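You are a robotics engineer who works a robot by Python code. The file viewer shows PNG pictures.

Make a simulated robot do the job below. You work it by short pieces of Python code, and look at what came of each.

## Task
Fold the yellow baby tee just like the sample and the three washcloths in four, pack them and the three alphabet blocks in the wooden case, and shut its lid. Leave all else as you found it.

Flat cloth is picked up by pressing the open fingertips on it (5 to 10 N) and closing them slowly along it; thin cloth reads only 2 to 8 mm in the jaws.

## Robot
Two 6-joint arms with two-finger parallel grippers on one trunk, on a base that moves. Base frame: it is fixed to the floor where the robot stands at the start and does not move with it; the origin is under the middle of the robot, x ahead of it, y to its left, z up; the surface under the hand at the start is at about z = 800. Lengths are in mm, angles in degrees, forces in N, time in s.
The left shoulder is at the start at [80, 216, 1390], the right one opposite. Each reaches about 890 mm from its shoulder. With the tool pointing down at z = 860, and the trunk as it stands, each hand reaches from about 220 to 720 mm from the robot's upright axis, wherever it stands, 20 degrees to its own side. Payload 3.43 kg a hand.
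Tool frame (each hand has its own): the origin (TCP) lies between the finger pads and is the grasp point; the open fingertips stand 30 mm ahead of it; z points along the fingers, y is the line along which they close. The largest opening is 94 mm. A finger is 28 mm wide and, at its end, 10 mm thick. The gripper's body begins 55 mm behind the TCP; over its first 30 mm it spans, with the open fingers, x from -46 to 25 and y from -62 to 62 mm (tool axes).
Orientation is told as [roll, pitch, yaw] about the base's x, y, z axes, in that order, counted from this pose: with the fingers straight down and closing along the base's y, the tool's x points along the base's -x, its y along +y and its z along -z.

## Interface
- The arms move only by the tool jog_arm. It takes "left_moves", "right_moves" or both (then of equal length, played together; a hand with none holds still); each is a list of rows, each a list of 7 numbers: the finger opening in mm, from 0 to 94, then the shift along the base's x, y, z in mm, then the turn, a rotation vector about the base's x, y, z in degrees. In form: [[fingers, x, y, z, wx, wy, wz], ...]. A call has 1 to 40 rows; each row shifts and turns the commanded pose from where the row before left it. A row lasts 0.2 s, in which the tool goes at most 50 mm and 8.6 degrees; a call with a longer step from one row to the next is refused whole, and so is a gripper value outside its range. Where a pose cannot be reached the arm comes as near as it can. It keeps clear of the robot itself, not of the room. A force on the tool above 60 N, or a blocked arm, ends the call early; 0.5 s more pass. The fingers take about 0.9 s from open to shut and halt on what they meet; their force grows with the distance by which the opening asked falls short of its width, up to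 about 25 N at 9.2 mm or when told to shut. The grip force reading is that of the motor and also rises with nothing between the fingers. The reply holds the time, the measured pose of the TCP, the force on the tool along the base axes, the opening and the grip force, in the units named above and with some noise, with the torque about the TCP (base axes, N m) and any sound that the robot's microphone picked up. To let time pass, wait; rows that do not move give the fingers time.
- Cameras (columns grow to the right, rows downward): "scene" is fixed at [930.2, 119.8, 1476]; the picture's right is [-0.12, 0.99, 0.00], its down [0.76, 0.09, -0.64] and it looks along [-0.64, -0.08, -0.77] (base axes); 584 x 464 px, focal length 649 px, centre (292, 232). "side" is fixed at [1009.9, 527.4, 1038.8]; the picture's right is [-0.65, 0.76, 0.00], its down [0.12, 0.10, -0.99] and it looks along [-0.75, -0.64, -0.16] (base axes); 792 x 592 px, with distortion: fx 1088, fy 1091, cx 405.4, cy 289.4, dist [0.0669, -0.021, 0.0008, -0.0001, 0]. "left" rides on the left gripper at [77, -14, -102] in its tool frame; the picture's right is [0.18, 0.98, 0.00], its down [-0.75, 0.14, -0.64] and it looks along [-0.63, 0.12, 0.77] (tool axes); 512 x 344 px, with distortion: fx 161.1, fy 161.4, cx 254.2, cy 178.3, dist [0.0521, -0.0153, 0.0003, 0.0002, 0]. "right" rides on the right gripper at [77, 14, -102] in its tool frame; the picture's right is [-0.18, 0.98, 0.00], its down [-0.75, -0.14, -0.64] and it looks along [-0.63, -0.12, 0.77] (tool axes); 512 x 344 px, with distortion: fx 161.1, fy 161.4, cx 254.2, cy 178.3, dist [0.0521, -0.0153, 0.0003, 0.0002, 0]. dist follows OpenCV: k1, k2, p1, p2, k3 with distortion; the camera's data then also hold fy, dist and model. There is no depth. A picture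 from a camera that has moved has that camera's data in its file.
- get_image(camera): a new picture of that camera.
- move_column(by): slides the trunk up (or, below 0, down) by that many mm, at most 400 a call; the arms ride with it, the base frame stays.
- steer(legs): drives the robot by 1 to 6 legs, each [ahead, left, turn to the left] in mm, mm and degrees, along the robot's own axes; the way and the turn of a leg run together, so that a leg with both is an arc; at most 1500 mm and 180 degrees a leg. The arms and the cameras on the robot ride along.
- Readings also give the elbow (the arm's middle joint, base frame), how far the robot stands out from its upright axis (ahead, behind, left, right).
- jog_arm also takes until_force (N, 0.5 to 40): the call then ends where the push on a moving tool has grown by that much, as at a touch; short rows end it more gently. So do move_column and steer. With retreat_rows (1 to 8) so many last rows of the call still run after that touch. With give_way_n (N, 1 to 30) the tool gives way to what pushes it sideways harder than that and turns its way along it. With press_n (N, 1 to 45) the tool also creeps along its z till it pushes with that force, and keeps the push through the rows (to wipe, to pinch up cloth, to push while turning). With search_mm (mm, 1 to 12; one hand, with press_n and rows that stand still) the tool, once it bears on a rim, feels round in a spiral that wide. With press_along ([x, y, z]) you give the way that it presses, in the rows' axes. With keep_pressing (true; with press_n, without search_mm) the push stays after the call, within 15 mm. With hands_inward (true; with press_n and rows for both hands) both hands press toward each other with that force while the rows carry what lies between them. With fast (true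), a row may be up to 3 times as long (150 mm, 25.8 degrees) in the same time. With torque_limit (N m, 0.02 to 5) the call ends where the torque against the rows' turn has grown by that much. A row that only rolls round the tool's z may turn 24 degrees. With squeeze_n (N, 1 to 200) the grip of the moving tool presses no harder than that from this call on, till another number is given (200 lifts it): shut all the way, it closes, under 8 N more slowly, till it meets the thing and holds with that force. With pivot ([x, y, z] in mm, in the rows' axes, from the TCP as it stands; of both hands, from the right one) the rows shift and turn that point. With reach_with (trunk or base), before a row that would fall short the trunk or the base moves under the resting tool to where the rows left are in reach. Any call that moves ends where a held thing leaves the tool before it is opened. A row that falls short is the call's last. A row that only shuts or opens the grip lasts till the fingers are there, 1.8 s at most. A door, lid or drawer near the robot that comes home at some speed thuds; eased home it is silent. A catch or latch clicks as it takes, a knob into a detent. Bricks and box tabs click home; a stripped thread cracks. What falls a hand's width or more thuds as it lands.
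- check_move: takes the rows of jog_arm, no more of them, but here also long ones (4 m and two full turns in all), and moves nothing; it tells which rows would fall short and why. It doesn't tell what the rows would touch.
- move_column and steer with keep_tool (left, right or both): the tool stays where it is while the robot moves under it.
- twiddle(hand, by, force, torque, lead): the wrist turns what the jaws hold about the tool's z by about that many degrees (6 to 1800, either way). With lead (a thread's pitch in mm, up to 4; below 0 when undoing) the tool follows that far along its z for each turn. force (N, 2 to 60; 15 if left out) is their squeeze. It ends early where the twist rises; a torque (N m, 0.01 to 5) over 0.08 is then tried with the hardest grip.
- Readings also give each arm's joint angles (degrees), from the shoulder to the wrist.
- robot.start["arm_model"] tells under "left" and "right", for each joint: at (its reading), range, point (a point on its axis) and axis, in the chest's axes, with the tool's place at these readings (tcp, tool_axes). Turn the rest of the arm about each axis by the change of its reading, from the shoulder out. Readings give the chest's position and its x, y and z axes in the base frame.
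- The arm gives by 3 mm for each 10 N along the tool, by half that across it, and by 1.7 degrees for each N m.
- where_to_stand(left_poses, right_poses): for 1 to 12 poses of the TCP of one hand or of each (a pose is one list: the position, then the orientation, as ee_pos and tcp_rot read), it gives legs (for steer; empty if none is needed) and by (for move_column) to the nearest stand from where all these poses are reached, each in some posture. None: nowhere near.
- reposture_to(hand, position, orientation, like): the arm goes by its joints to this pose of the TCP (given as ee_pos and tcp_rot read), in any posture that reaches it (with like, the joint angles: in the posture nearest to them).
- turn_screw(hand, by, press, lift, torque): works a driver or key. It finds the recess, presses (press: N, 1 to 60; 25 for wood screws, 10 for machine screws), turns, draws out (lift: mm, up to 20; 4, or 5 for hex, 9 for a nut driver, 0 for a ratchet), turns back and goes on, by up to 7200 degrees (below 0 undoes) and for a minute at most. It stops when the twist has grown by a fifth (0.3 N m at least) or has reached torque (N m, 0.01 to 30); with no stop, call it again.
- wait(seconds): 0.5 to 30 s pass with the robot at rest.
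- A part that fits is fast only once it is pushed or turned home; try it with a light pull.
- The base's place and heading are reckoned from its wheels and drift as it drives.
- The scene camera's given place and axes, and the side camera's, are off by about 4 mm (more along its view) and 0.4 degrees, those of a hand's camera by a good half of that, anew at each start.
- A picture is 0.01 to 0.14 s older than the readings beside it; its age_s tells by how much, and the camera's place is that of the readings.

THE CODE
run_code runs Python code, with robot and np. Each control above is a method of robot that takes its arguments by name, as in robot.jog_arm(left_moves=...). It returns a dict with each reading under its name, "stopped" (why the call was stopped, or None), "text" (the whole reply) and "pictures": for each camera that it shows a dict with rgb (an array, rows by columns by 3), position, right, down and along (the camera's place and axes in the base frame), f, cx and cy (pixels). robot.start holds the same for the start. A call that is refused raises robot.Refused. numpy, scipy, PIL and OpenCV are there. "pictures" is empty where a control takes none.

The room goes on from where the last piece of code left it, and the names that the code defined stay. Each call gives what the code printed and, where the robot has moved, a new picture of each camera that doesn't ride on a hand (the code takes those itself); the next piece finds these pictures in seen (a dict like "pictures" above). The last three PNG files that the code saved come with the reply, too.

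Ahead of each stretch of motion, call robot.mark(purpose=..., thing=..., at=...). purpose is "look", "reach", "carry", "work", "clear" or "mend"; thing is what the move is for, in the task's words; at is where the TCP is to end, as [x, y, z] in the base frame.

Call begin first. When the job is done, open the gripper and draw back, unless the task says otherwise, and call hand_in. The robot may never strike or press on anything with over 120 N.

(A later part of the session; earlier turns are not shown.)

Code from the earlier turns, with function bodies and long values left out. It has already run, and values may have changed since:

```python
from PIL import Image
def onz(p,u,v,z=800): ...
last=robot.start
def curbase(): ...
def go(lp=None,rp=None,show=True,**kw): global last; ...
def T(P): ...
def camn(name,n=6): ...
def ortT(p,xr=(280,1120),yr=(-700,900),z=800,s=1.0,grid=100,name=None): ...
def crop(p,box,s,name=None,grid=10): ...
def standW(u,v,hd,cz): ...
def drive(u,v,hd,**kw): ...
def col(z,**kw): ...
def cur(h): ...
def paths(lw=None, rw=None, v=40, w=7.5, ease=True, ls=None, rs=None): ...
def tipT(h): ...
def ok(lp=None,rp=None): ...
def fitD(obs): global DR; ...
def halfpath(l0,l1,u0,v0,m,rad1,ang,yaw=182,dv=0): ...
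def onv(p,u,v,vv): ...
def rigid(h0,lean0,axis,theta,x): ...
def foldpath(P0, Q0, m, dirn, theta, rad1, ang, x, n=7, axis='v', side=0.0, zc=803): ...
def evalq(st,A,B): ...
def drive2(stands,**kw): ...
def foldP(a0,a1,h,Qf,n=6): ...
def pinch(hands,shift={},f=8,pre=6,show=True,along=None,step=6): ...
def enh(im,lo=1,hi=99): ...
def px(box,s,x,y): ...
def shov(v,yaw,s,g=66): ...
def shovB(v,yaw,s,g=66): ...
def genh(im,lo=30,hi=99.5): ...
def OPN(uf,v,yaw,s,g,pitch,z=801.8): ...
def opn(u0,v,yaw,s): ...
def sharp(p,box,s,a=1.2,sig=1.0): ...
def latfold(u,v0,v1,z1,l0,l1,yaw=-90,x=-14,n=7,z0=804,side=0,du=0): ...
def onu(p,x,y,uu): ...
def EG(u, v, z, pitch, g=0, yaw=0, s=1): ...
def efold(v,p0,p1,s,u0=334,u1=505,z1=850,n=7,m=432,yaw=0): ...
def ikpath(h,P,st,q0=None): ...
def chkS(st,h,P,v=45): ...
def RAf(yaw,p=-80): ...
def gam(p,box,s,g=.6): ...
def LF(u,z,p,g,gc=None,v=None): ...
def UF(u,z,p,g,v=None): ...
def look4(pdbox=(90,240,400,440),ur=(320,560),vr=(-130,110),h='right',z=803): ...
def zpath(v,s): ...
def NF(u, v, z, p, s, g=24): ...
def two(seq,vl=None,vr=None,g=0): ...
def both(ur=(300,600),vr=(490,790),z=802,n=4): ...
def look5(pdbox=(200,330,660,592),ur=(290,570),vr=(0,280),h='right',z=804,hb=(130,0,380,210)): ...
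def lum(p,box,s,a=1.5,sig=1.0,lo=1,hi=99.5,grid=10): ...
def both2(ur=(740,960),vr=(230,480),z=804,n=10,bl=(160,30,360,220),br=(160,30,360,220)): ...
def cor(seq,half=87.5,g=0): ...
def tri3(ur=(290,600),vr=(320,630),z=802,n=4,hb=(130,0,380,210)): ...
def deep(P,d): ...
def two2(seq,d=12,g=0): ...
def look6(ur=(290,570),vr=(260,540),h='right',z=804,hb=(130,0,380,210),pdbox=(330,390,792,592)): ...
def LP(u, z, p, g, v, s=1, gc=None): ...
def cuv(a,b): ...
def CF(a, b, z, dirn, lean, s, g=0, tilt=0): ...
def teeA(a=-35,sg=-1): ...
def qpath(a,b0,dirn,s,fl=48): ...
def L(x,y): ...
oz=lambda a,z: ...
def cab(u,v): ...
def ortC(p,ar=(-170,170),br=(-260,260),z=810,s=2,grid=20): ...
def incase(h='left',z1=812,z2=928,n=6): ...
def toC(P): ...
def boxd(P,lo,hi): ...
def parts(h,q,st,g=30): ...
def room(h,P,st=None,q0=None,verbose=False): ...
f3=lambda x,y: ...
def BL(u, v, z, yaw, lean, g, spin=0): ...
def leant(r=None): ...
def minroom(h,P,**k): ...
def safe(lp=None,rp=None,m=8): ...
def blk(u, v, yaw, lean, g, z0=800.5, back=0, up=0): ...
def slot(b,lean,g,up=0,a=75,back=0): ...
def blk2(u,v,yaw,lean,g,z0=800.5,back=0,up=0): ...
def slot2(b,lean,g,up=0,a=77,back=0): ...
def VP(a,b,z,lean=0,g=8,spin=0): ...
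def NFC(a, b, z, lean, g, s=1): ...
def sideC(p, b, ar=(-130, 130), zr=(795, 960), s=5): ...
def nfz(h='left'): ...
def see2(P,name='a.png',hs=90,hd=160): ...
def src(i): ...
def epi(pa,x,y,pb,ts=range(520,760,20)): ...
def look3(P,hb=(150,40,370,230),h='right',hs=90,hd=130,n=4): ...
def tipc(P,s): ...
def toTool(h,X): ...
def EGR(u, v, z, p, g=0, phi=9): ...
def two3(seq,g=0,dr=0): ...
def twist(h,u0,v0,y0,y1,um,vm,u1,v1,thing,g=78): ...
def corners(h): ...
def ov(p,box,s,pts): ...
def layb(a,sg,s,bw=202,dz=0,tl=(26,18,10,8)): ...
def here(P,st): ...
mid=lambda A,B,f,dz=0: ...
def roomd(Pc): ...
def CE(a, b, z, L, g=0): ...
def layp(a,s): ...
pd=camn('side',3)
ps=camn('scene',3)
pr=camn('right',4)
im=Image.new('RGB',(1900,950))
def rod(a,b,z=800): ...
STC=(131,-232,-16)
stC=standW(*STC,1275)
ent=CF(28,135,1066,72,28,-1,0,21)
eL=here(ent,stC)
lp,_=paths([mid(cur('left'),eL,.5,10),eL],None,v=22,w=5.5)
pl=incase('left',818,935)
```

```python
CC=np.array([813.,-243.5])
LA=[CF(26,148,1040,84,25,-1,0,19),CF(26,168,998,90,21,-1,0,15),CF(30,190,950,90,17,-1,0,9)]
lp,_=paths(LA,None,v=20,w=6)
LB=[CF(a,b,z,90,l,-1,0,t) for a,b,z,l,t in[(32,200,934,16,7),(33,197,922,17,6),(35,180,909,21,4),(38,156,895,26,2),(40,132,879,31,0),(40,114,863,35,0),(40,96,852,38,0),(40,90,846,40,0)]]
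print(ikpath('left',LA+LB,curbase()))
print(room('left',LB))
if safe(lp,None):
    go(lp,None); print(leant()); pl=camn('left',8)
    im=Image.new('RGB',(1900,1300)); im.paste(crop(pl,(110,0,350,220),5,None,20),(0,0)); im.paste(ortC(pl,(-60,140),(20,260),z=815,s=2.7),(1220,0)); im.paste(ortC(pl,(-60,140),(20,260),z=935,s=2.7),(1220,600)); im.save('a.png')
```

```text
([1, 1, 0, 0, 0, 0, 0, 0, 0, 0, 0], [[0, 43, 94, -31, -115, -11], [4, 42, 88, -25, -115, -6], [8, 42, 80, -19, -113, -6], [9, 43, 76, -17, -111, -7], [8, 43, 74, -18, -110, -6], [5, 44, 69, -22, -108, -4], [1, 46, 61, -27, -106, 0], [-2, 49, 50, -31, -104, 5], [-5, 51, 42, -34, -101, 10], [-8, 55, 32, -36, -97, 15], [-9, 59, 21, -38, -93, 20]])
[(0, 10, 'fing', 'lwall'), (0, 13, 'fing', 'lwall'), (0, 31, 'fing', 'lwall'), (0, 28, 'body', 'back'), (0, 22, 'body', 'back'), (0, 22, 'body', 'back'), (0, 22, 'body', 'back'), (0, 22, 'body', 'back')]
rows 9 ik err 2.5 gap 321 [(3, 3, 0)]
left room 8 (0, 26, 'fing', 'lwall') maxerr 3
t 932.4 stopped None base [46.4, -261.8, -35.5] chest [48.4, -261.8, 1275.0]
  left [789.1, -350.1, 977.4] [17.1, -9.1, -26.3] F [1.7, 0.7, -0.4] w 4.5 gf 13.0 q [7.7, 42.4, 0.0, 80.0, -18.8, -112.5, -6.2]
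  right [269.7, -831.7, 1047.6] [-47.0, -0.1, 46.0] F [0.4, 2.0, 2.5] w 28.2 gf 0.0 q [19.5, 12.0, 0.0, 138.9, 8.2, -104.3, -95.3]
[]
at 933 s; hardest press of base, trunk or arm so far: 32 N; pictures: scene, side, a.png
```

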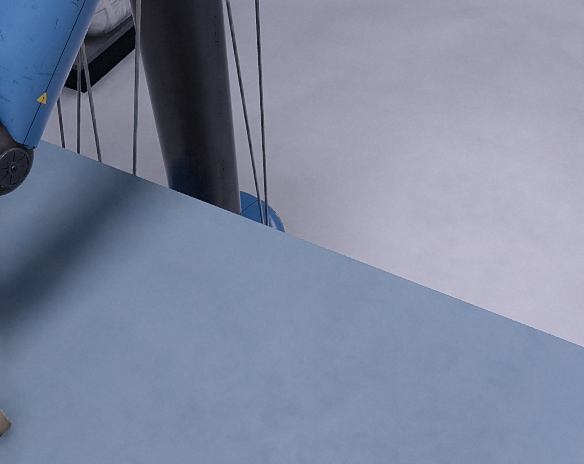

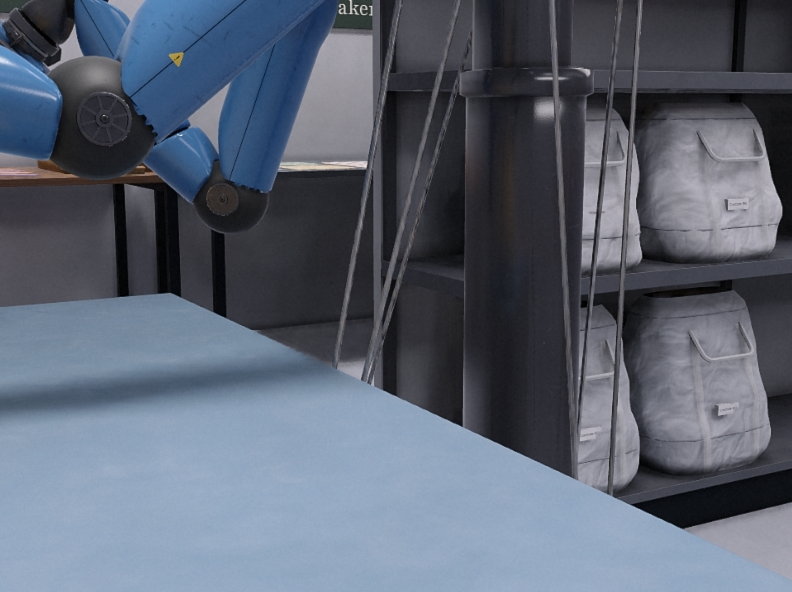

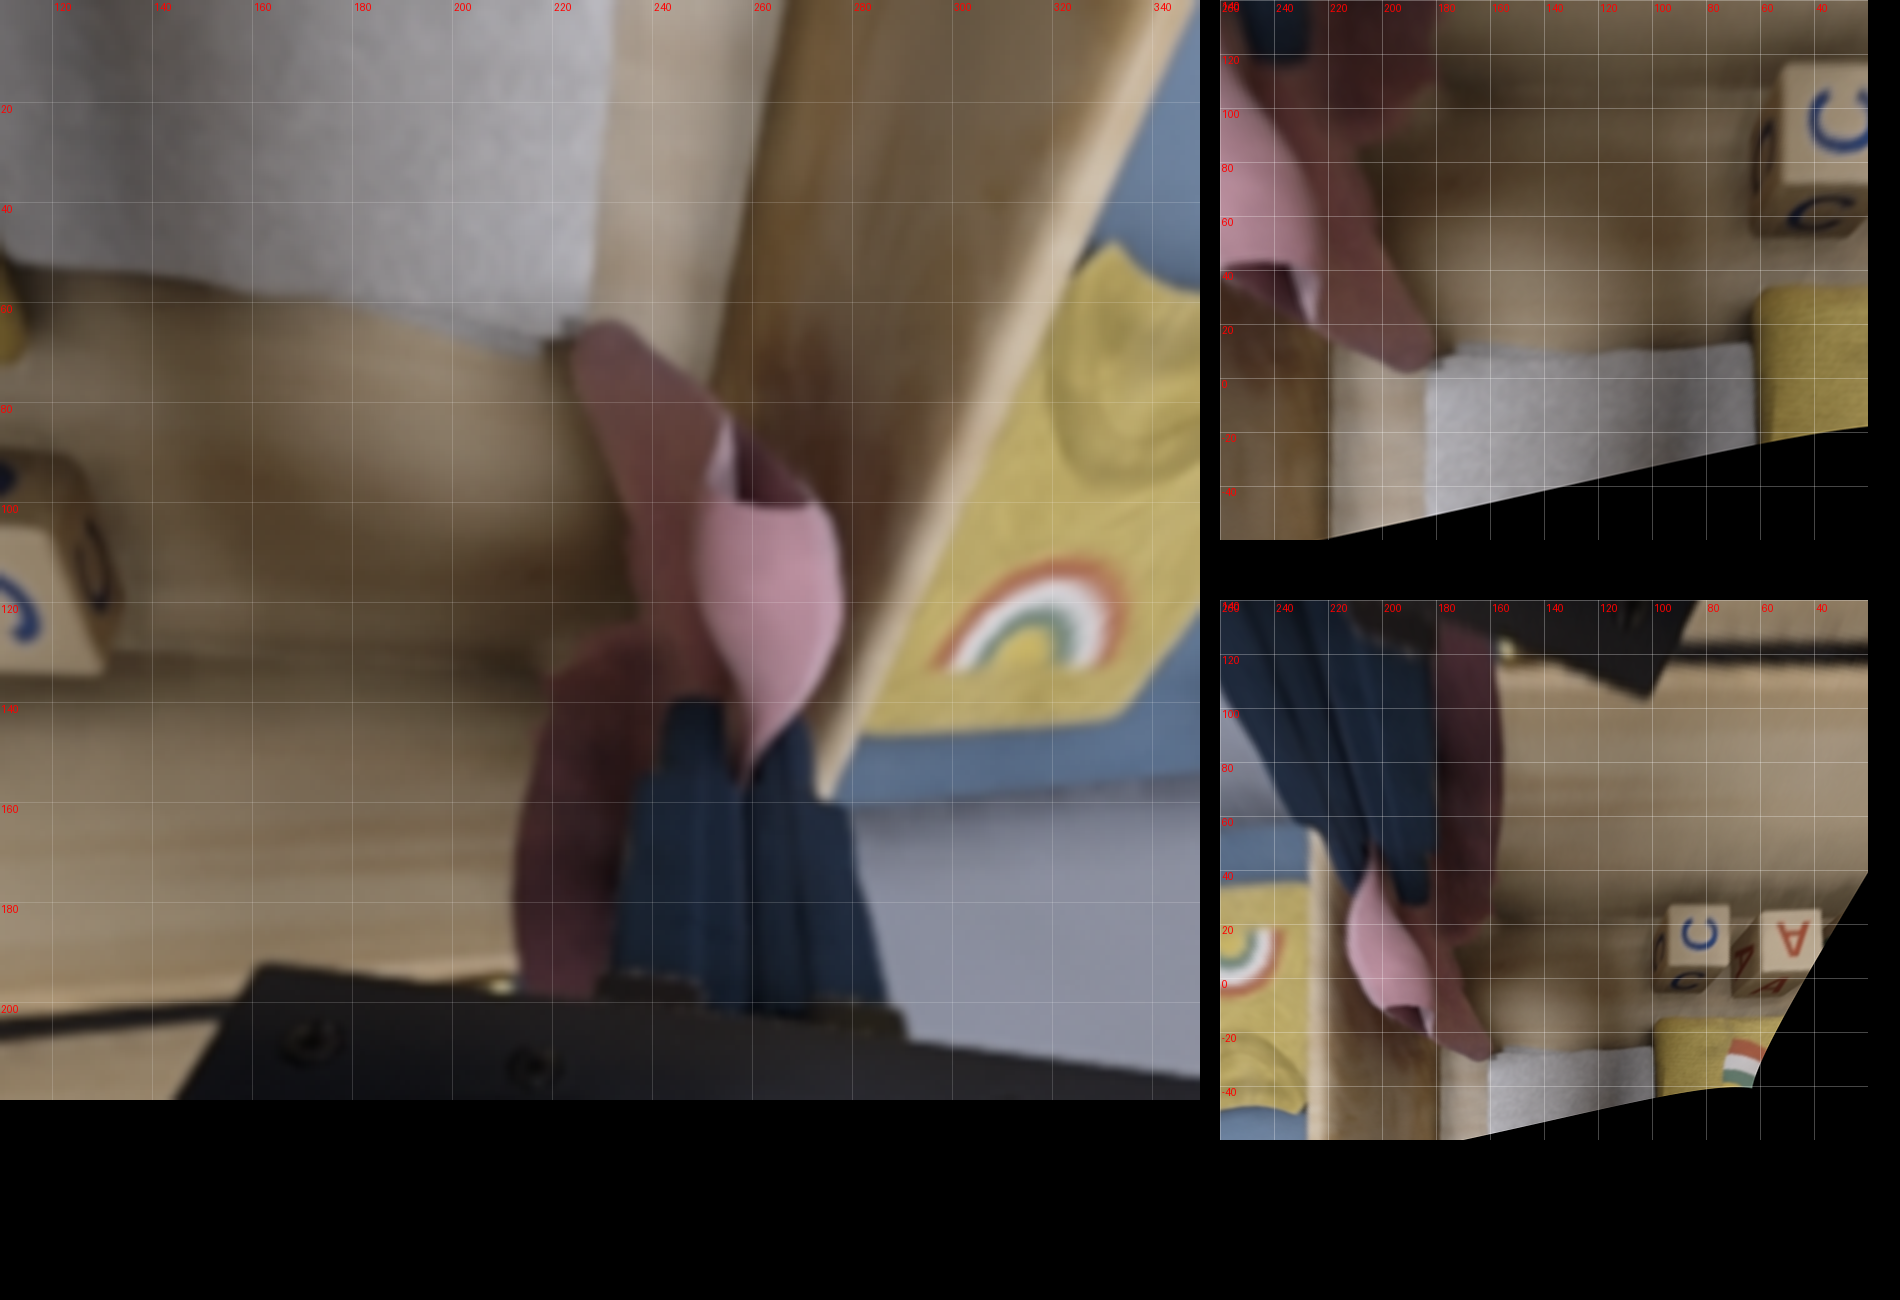

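```python
LB=[CF(a,b,z,90,l,-1,0,t) for a,b,z,l,t in[(35,202,934,15,7),(37,200,922,16,6),(39,182,909,20,4),(41,158,895,26,2),(43,134,879,31,1),(43,116,863,35,1)]]
lp,_=paths(LB,None,v=16,w=6)
if safe(lp,None,m=6):
    robot.mark(purpose='carry',thing='pink washcloth',at=CF(43,92,845,90,40,-1)[0].tolist())
    go(lp,None); print(leant()); pl=camn('left',12)
    im=Image.new('RGB',(1900,1300)); im.paste(lum(pl,(170,20,350,200),6,a=1,grid=20),(0,0)); im.paste(ortC(pl,(-80,140),(20,250),z=818,s=3.2),(1120,0)); im.save('a.png')
```

```text
rows 11 ik err 0.0 gap 320 []
left room 1 (0, 8, 'fing', 'lwall') maxerr 0
t 935.5 stopped None base [46.4, -261.8, -35.5] chest [48.3, -262.2, 1275.0]
  left [767.9, -431.4, 887.3] [34.8, -0.9, -26.4] F [1.4, 0.8, 0.8] w 4.5 gf 12.9 q [-5.0, 50.7, 0.0, 42.6, -34.4, -99.9, 10.1]
  right [269.6, -832.0, 1047.4] [-47.0, -0.1, 46.0] F [0.3, 1.5, 2.0] w 28.2 gf 0.0 q [19.5, 12.0, 0.0, 138.9, 8.2, -104.3, -95.3]
[]
at 936 s; hardest press of base, trunk or arm so far: 32 N; pictures: scene, side, a.png
```

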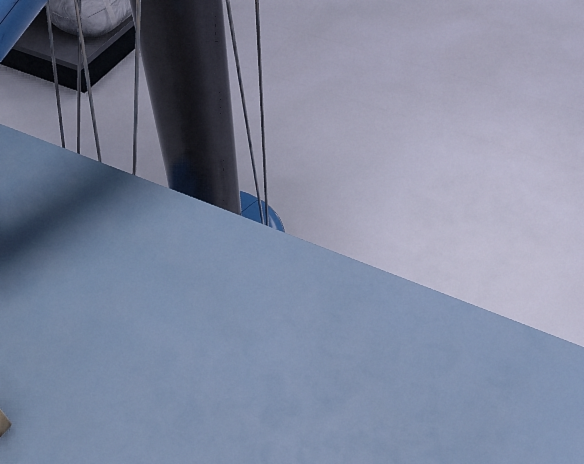

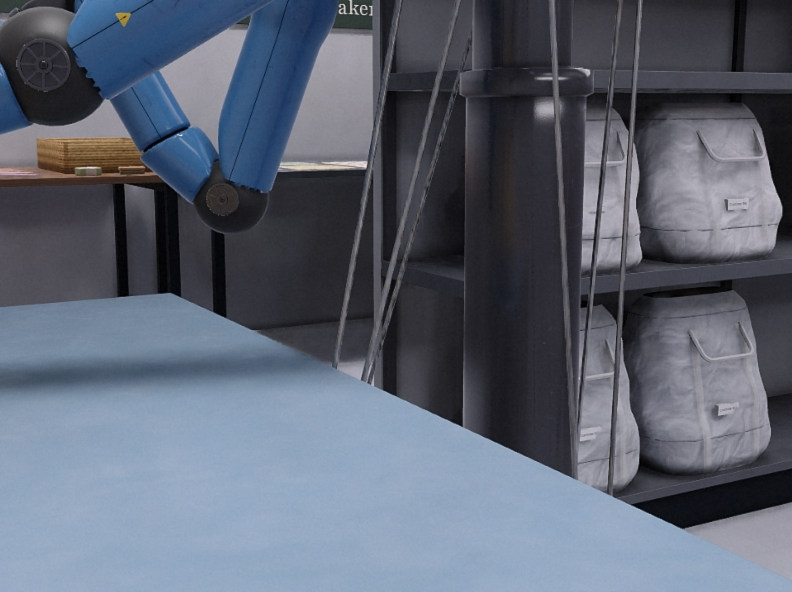

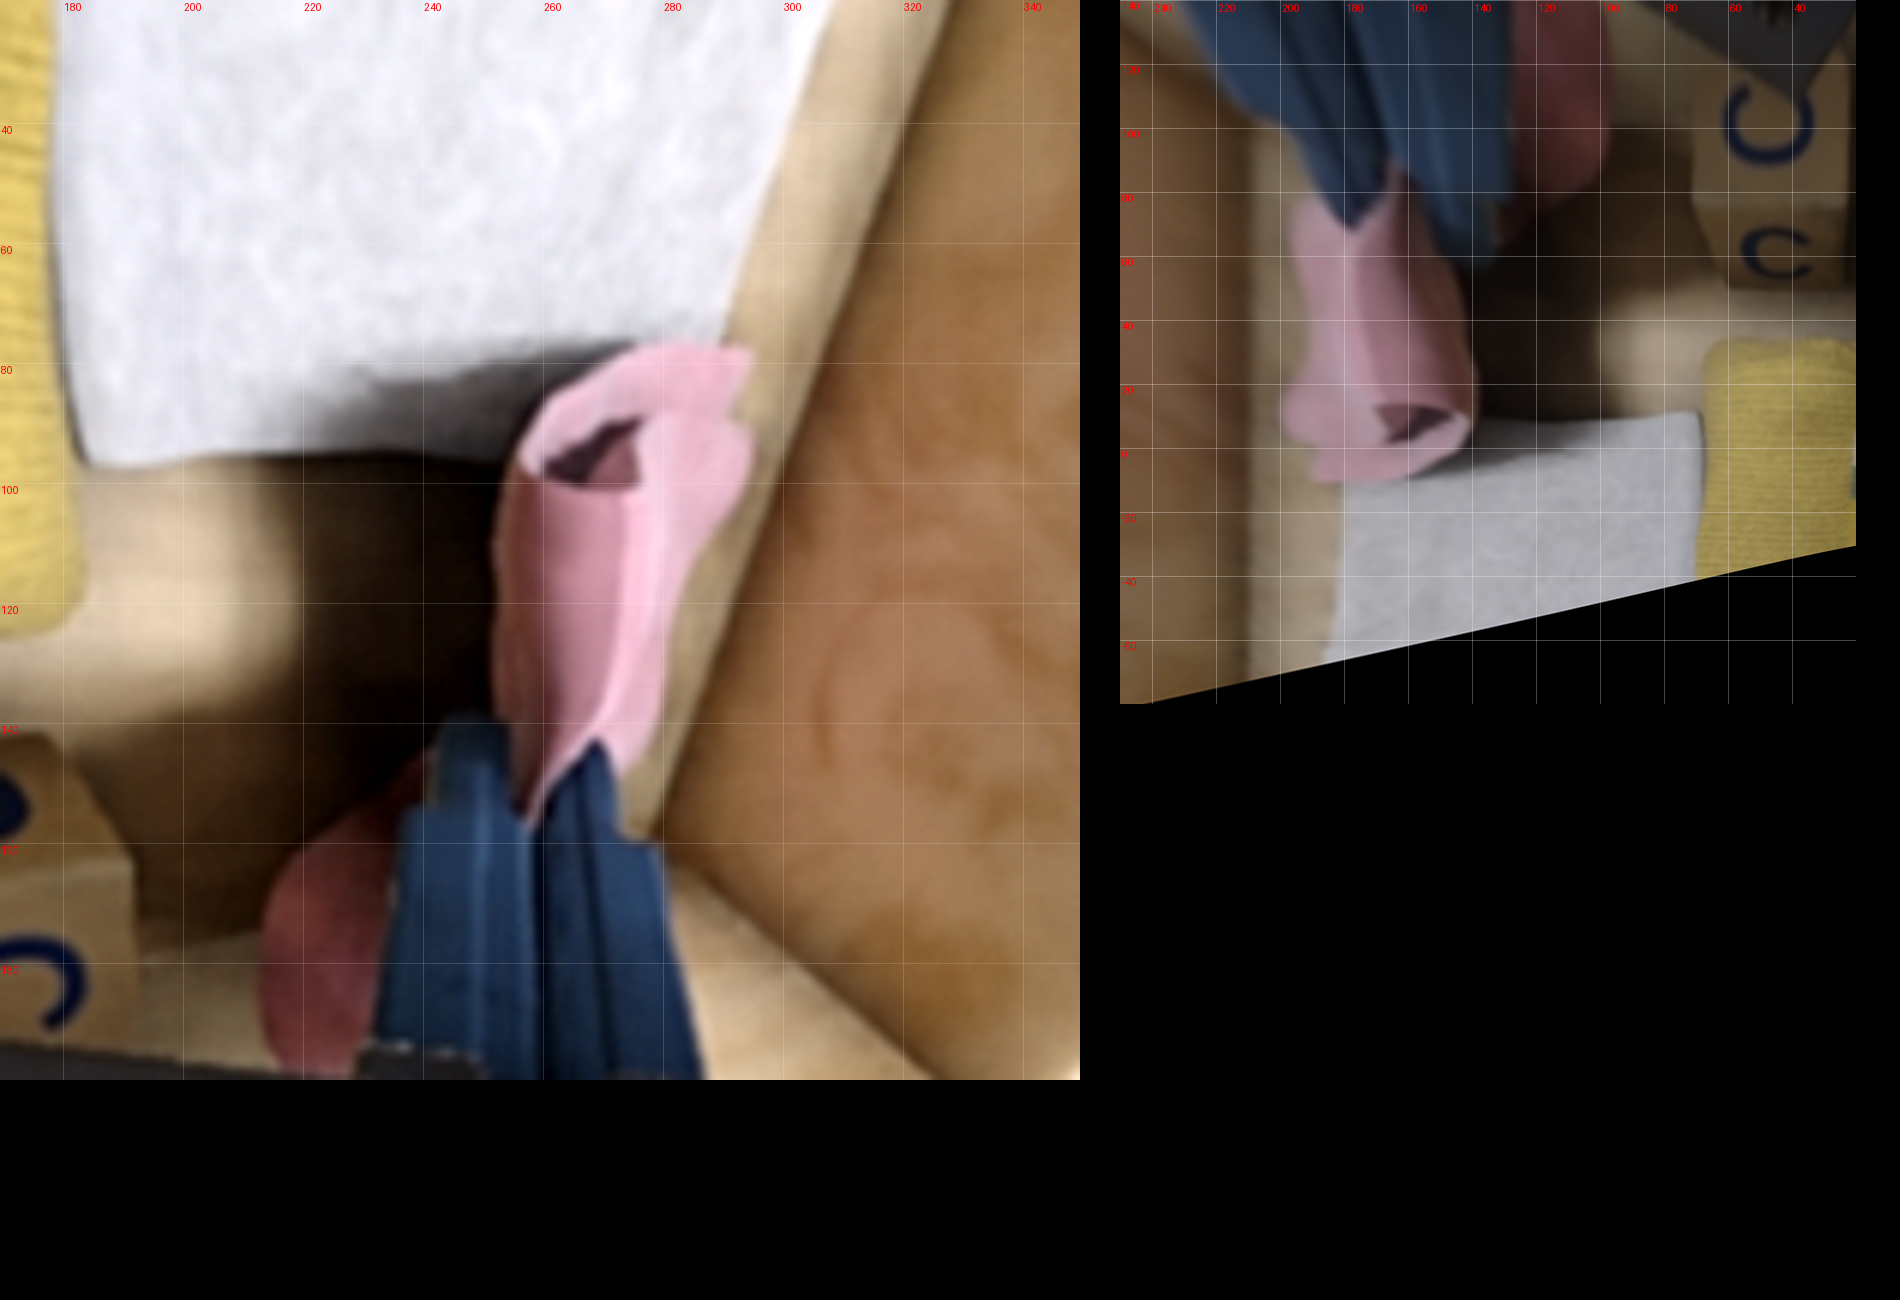

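```python
A_=43
l1=[CF(A_,b,z,90,l,-1,0,2) for b,z,l in[(107,857,36.5),(99,851,38),(94,846,39),(92,843,39)]]
l2=[CF(A_-i*.8,b,z,90,l,-1,g,2+i*.5) for i,(b,z,l,g) in enumerate([(96,846,39,18),(98,850,37,22),(94,858,33,24),(88,871,28,28),(86,888,24,30),(88,912,20,34)])]
l3,_=paths([CF(36,110,950,90,14,-1,50,8)],None,v=30,ls=l2[-1])
print(ikpath('left',l1+l2+l3,curbase())[1][3])
if safe(l1+l2+l3,None):
    go(l1,None,show=False)
    robot.mark(purpose='clear',thing='pink washcloth',at=l3[-1][0].tolist())
    go(l2+l3,None); print(leant()); pP1=camn('left',16); print(np.round(toC(np.array(pP1['position'])[None])))
    im=Image.new('RGB',(2000,1300)); im.paste(lum(pP1,(130,0,320,180),6,a=1,grid=0),(0,0))
    q=dict(pP1); q['rgb']=np.clip((pP1['rgb'].astype(float)-15)*1.6,0,255).astype(np.uint8)
    im.paste(ortC(q,(-70,130),(30,230),z=822,s=4.2),(1150,0)); im.save('a.png')
```

```text
[-9, 55, 28, -38, -94, 19]
rows 12 ik err 0.0 gap 318 []
left room 0 (0, 20, 'body', 'back') maxerr 0
t 939.4 stopped None base [46.4, -261.7, -35.5] chest [48.2, -261.5, 1275.0]
  left [759.5, -422.6, 978.5] [14.2, -8.1, -26.8] F [1.0, 1.6, -1.1] w 50.4 gf 0.1 q [0.9, 44.9, 0.0, 75.9, -16.6, -113.8, 0.9]
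  right [269.5, -831.4, 1047.7] [-47.0, -0.1, 46.0] F [0.5, 0.8, 1.3] w 28.2 gf 0.0 q [19.5, 12.0, 0.0, 138.9, 8.2, -104.3, -95.3]
[]
[[ -57.   65. 1063.]]
at 939 s; hardest press of base, trunk or arm so far: 32 N; pictures: scene, side, a.png
```

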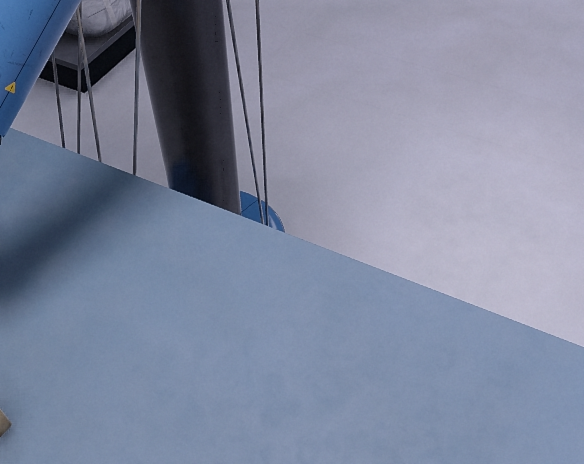

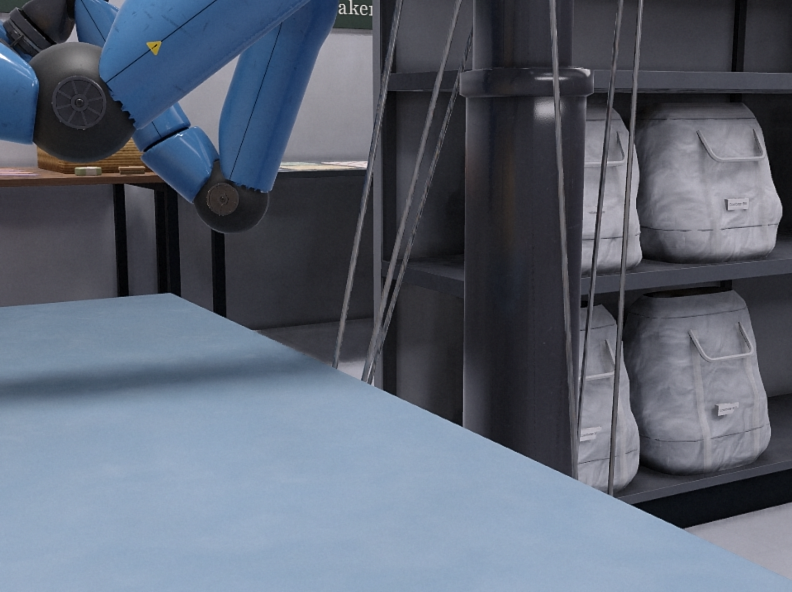

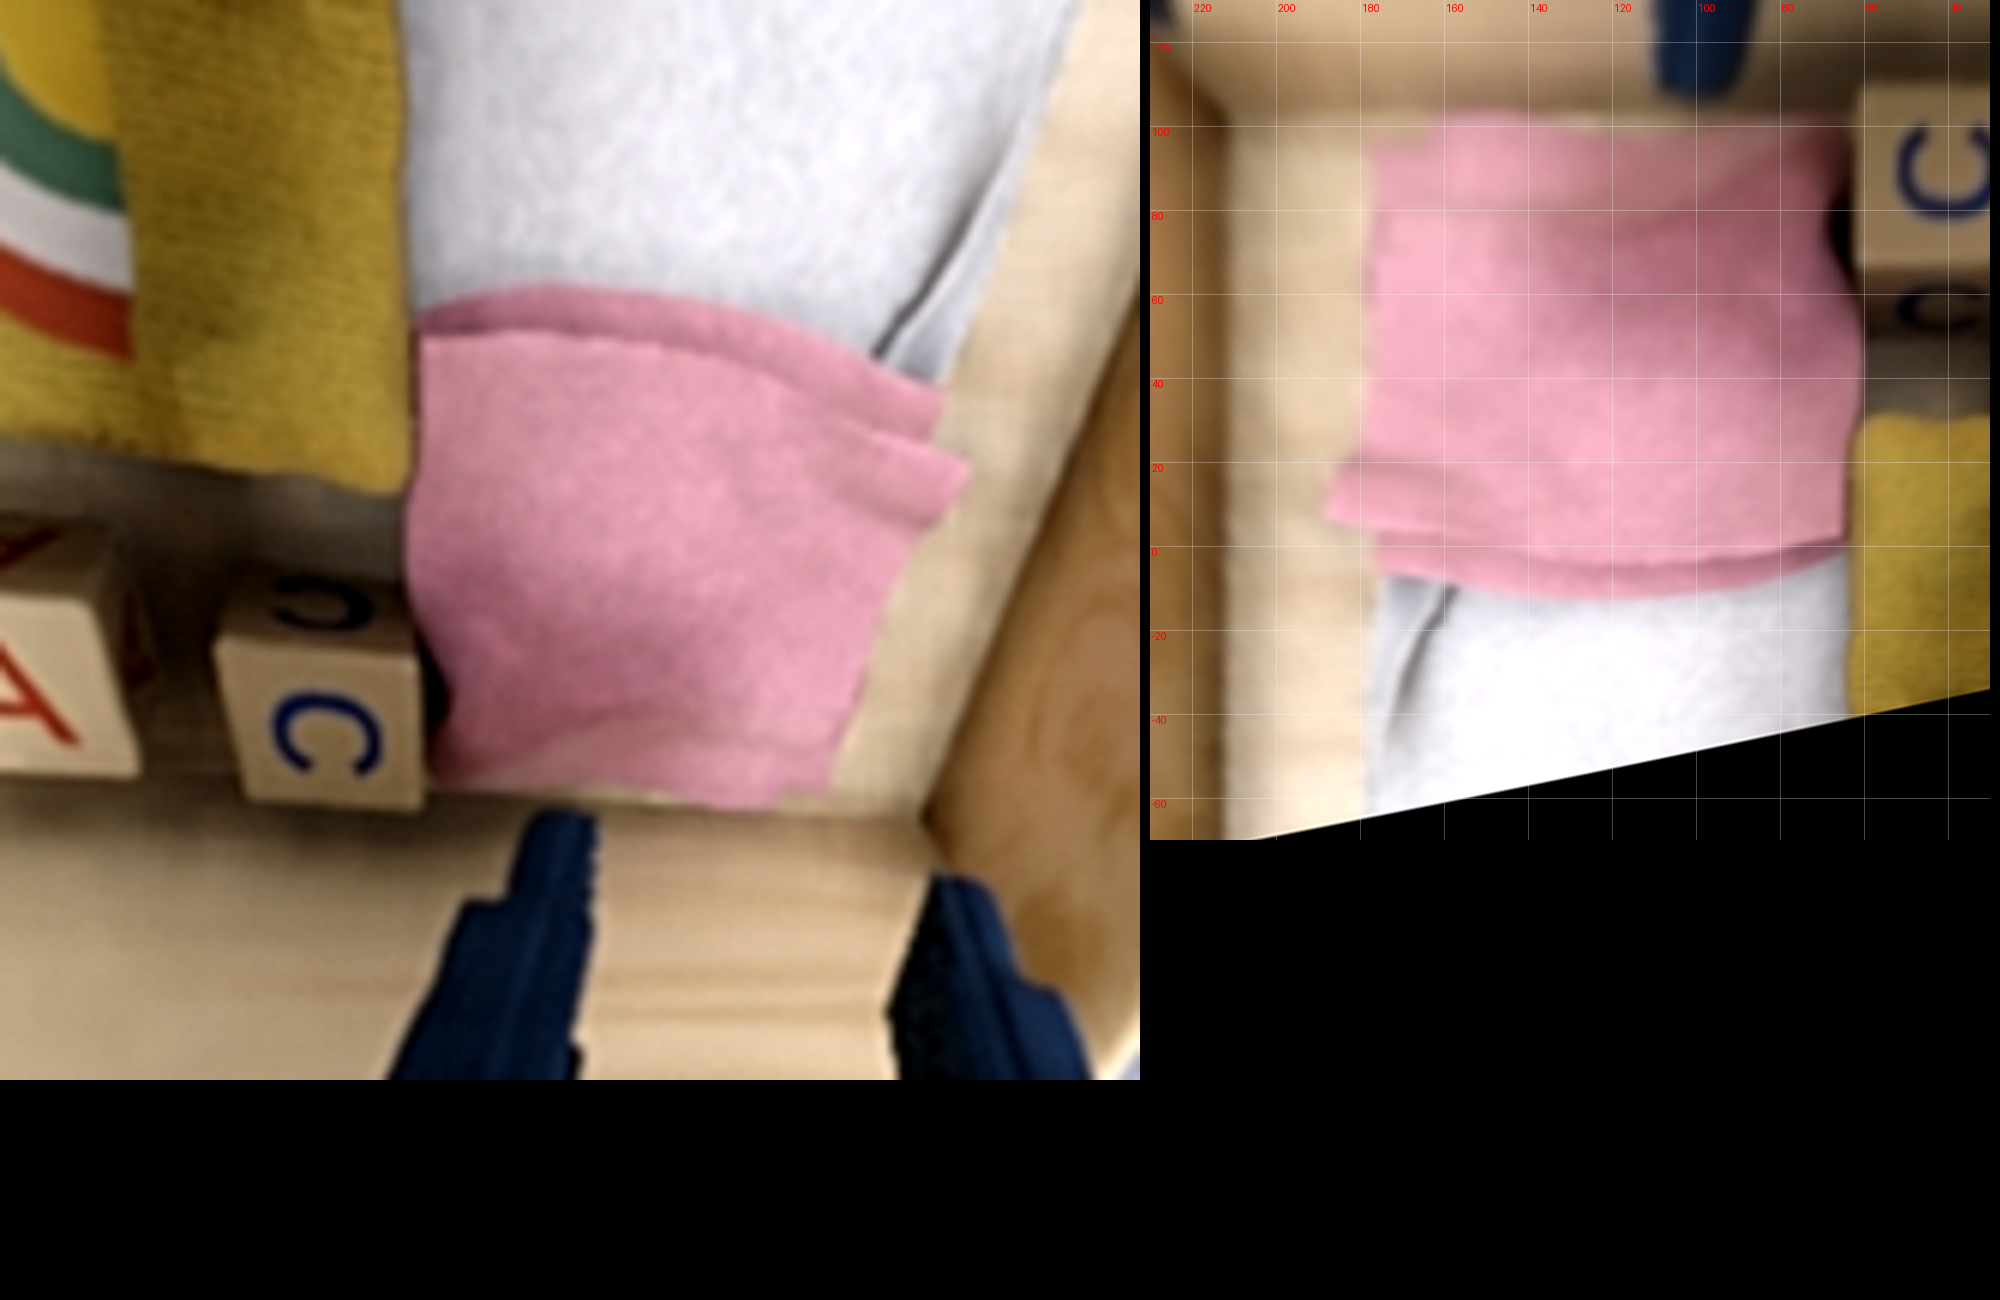

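```python
LA=[CF(44,116,945,48,12,-1,50,6),CF(58,122,915,0,13,-1,50,0)]
lp,_=paths(LA,None,v=30,w=8.2)
if safe(lp,None):
    robot.mark(purpose='look',thing='pink washcloth',at=LA[-1][0].tolist())
    go(lp,None); print(leant()); pP2=camn('left',24); print(np.round(toC(np.array(pP2['position'])[None])))
    im=Image.new('RGB',(2000,1400)); im.paste(lum(pP2,(100,10,330,200),5,a=1,grid=0),(0,0))
    q=dict(pP2); q['rgb']=np.clip((pP2['rgb'].astype(float)-15)*1.5,0,255).astype(np.uint8)
    im.paste(ortC(q,(-140,130),(30,230),z=822,s=4.2),(1155,0)); im.save('a.png')
```

```text
rows 13 ik err 0.0 gap 321 []
left room 11 (0, 16, 'fing', 'back') maxerr 0
t 942.3 stopped None base [46.4, -261.8, -35.5] chest [48.3, -261.9, 1275.0]
  left [785.8, -414.5, 943.3] [12.9, 0.0, -116.4] F [0.3, 0.0, 1.2] w 50.4 gf 0.1 q [7.8, 42.2, 0.0, 74.9, -0.2, -104.2, -89.1]
  right [269.7, -831.8, 1047.5] [-47.0, -0.1, 46.0] F [-0.1, 1.0, 1.8] w 28.2 gf 0.0 q [19.5, 12.0, 0.0, 138.9, 8.2, -104.3, -95.3]
[]
[[  15.  199. 1040.]]
at 942 s; hardest press of base, trunk or arm so far: 32 N; pictures: scene, side, a.png
```

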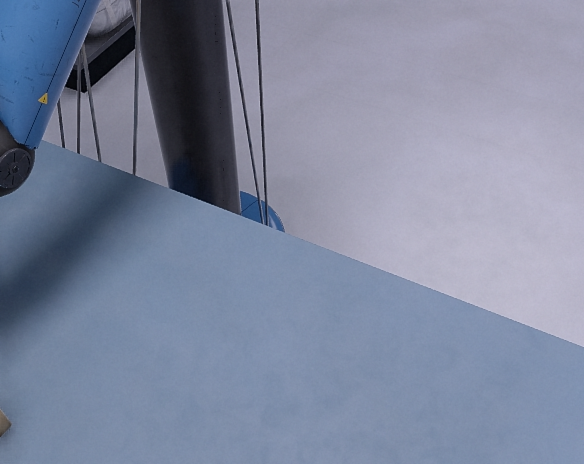

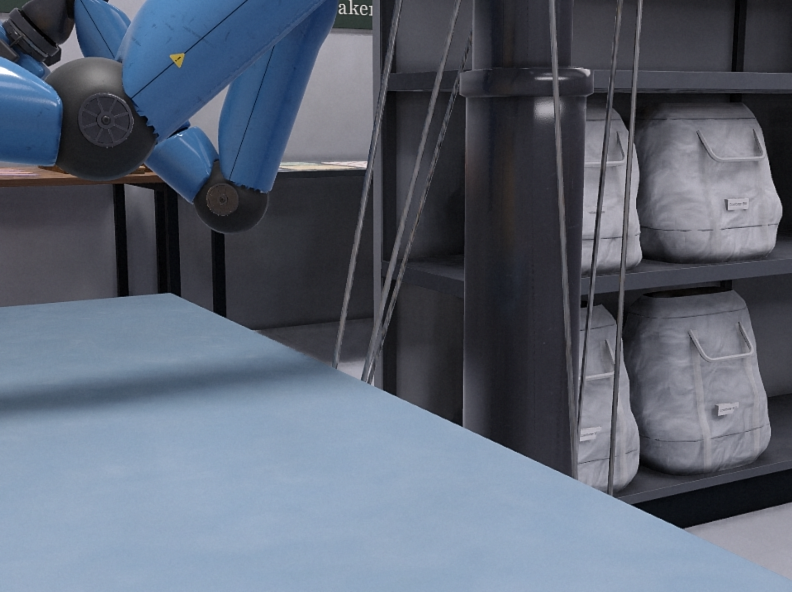

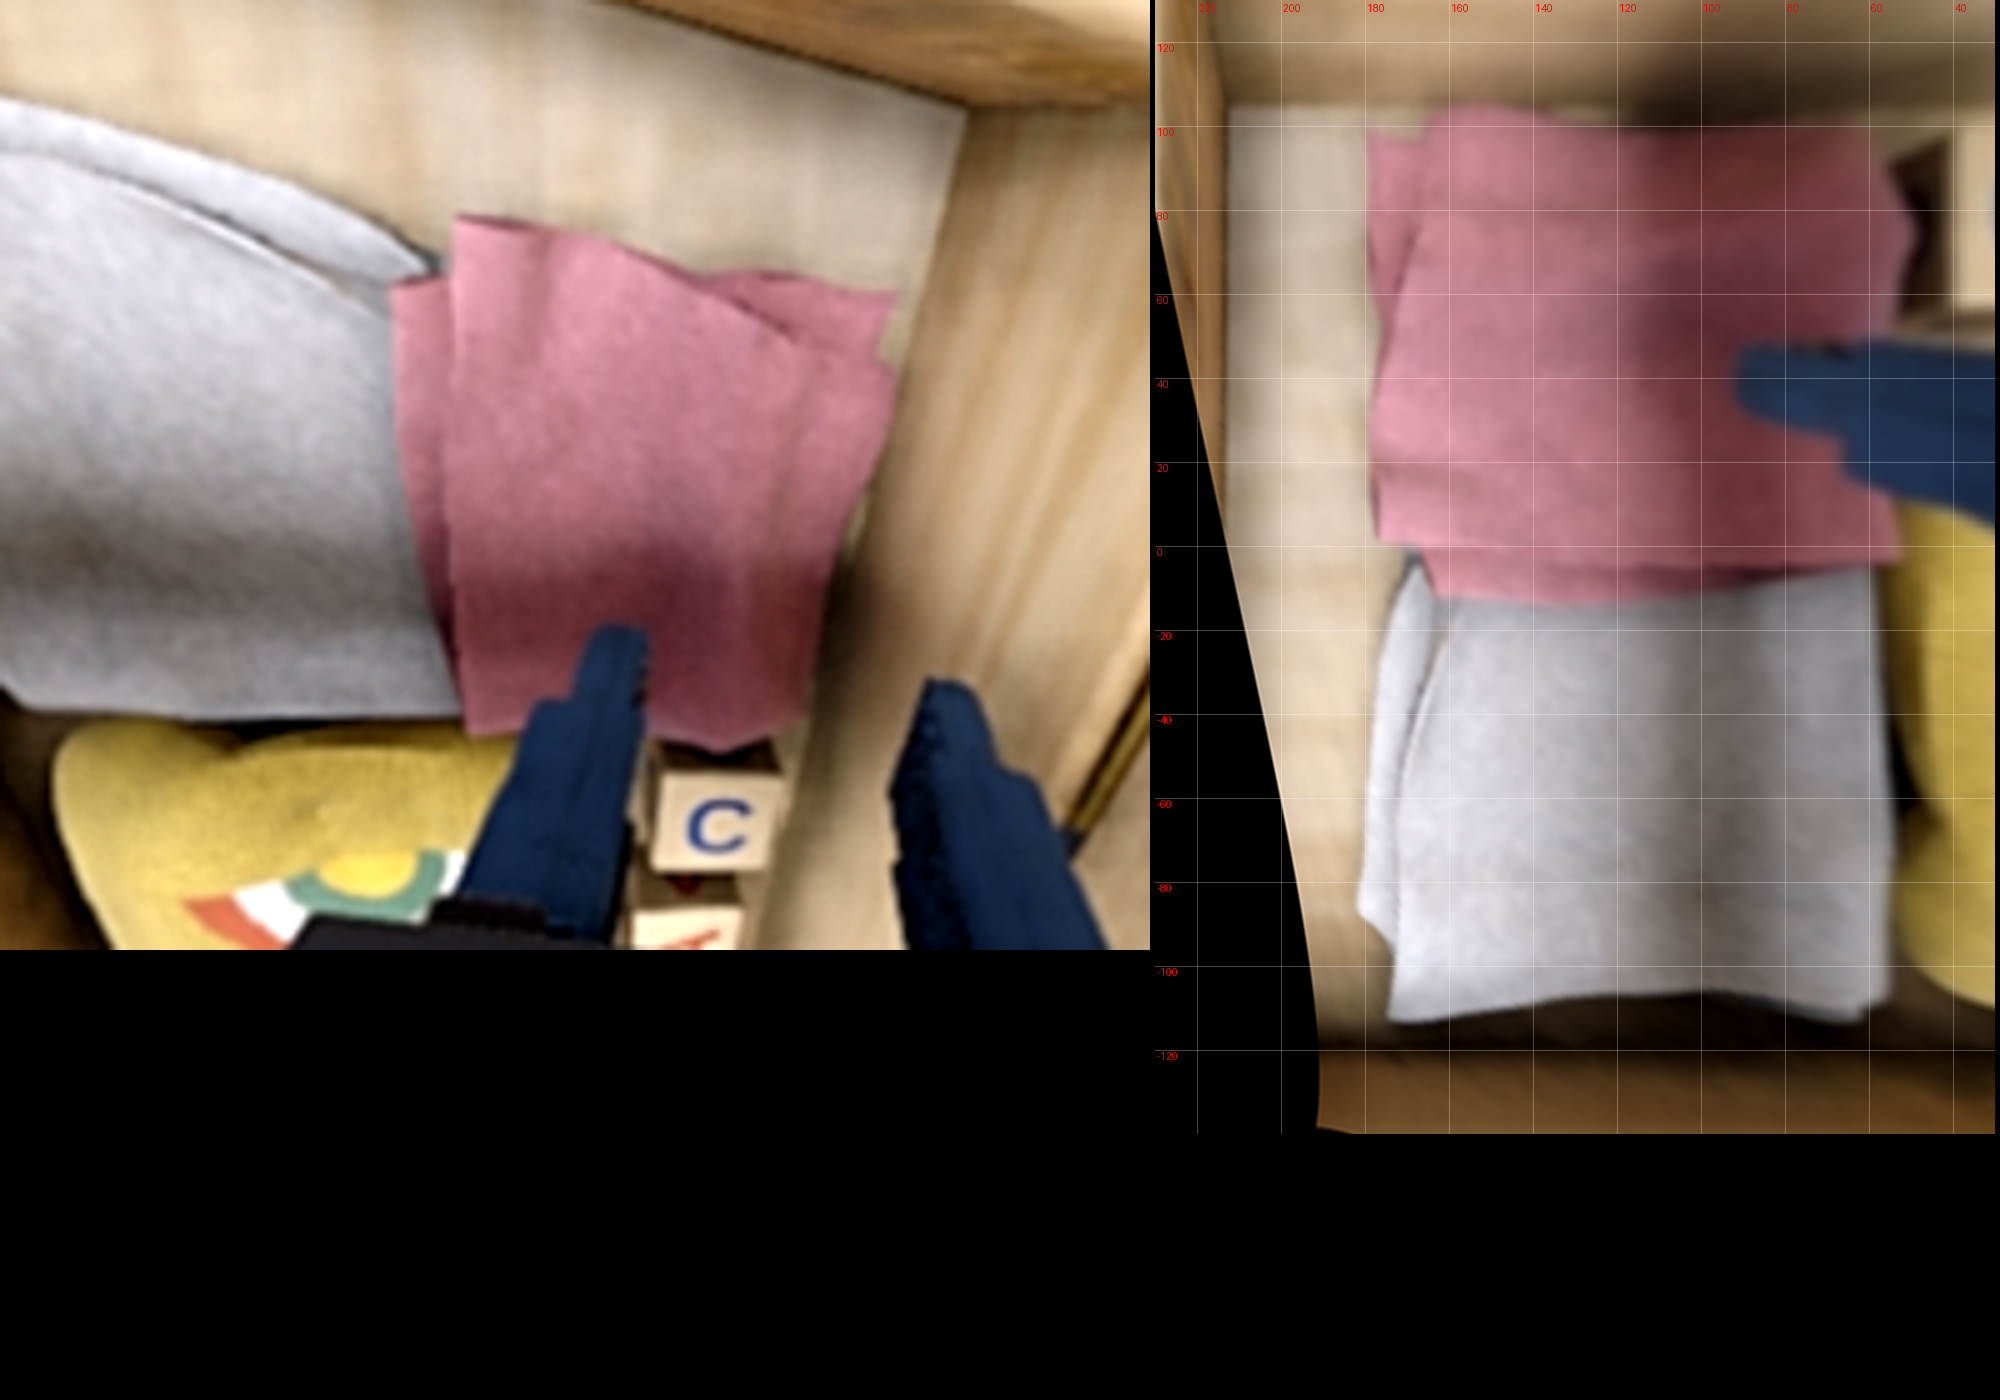

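```python
HG=np.array([124.,937.]); RT_=279.; BT=-5.
def LID(th,L,g,s=18,y=0,r=None):
    # tab tip (radius RT_) lies s mm behind the fingertips and y mm off the middle toward the far/upper finger
    t=np.radians(th); l=np.radians(L); P=HG+(r or RT_)*np.array([-np.cos(t),np.sin(t)])
    d=np.array([np.sin(l),-np.cos(l)]); f=np.array([np.cos(l),np.sin(l)]); c=P+s*d-y*f
    return CF(c[0],BT,c[1],0,L,-1,g)
arc=[(104,33),(90,33),(75,34),(60,38),(45,46),(30,55),(15,63),(0,70)]
cb=curbase(); print(cb,last['trunk travel left (down, up)'])
for cz in(1340,1398,1450):
    st=list(cb); st[3]=cz
    P=[LID(104,35,50,-40)]+[LID(t,L,30) for t,L in arc]
    E,Qs=ikpath('left',P,st,[0,30,0,80,0,-100,-90]); print(cz,E); print(Qs)
pr=camn('right',8); Image.fromarray(pr['rgb']).resize((1536,1032),Image.BICUBIC).save('a.png')
```

```text
(48.3, -261.9, np.float64(-35.212636633533), 1275.0) [-607.0, 233.0]
1340 [0, 0, 0, 0, 2, 0, 0, 0, 0]
[[-4, 70, 62, -7, -97, -80], [-3, 73, 46, -7, -87, -80], [-5, 61, 74, -7, -103, -80], [-7, 51, 95, -9, -113, -81], [-9, 39, 113, -12, -115, -81], [-13, 24, 128, -16, -107, -79], [-18, 5, 135, -22, -88, -73], [-22, -10, 131, -30, -65, -61], [-25, -17, 119, -46, -46, -41]]
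1398 [0, 0, 0, 0, 0, 0, 0, 0, 0]
[[-4, 63, 65, -7, -93, -80], [-3, 67, 47, -7, -82, -79], [-5, 55, 74, -7, -98, -80], [-7, 45, 95, -9, -107, -80], [-9, 32, 113, -12, -108, -79], [-13, 16, 125, -16, -97, -76], [-18, -1, 129, -22, -77, -69], [-22, -13, 123, -34, -55, -54], [-25, -17, 108, -55, -39, -29]]
1450 [0, 0, 0, 0, 0, 0, 0, 0, 0]
[[-4, 58, 65, -7, -89, -79], [-3, 63, 46, -7, -77, -78], [-5, 51, 74, -7, -92, -79], [-7, 39, 94, -9, -101, -79], [-9, 26, 111, -11, -100, -78], [-13, 10, 122, -16, -88, -74], [-18, -5, 123, -23, -68, -65], [-22, -15, 114, -38, -47, -47], [-25, -16, 98, -66, -34, -16]]
at 942 s; hardest press of base, trunk or arm so far: 32 N; pictures: a.png
```

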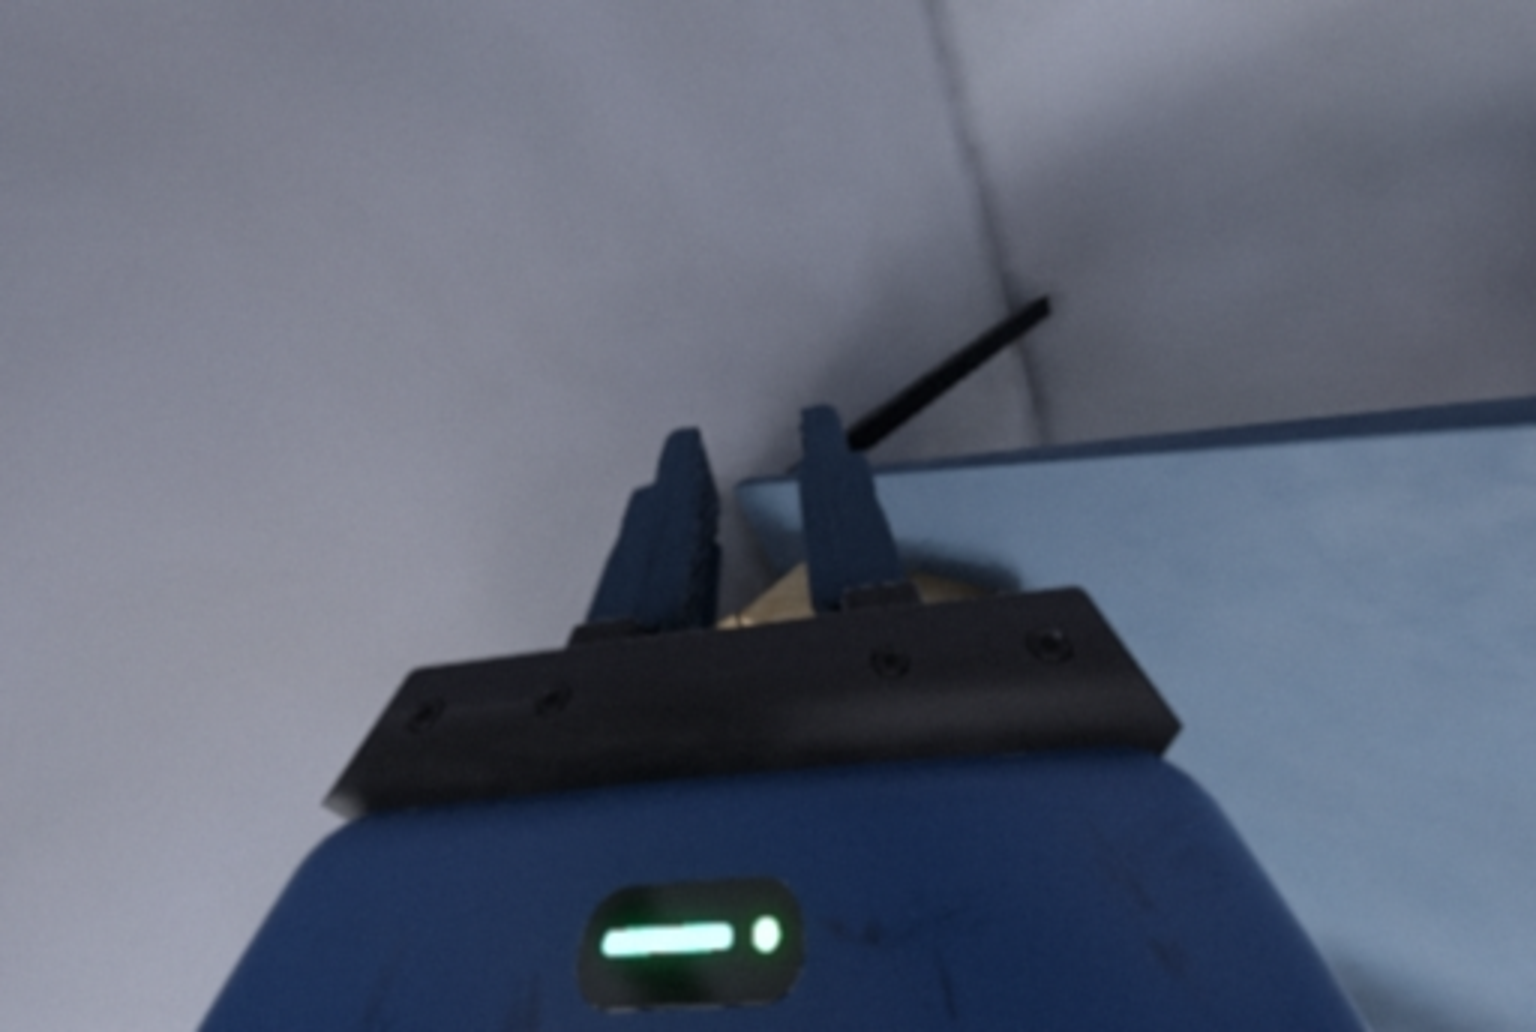

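```python
robot.mark(purpose='reach',thing='lid of the wooden case',at=LID(104,27,40)[0].tolist())
col(1420); print(leant()); pL1=camn('left',8); print(np.round(toC(np.array(pL1['position'])[None])))
Image.fromarray(pL1['rgb']).resize((1536,1032),Image.BICUBIC).save('a.png')
im=Image.new('RGB',(1900,700)); im.paste(ortC(pL1,(-150,140),(-250,240),z=825,s=2.3),(0,0)); im.save('b.png')
```

```text
t 944.7 stopped None base [46.4, -261.8, -35.5] chest [48.4, -261.9, 1420.0]
  left [785.8, -414.9, 1087.7] [12.9, 0.0, -116.3] F [-0.3, 0.9, 2.4] w 50.4 gf 0.1 q [7.8, 42.2, 0.0, 74.8, -0.2, -104.1, -89.0]
  right [269.3, -831.9, 1191.2] [-46.9, -0.1, 46.0] F [0.3, 0.6, 2.8] w 28.2 gf 0.0 q [19.6, 11.8, 0.0, 138.8, 8.2, -104.0, -95.4]
[]
[[  15.  199. 1185.]]
at 945 s; hardest press of base, trunk or arm so far: 32 N; pictures: scene, side, a.png, b.png
```

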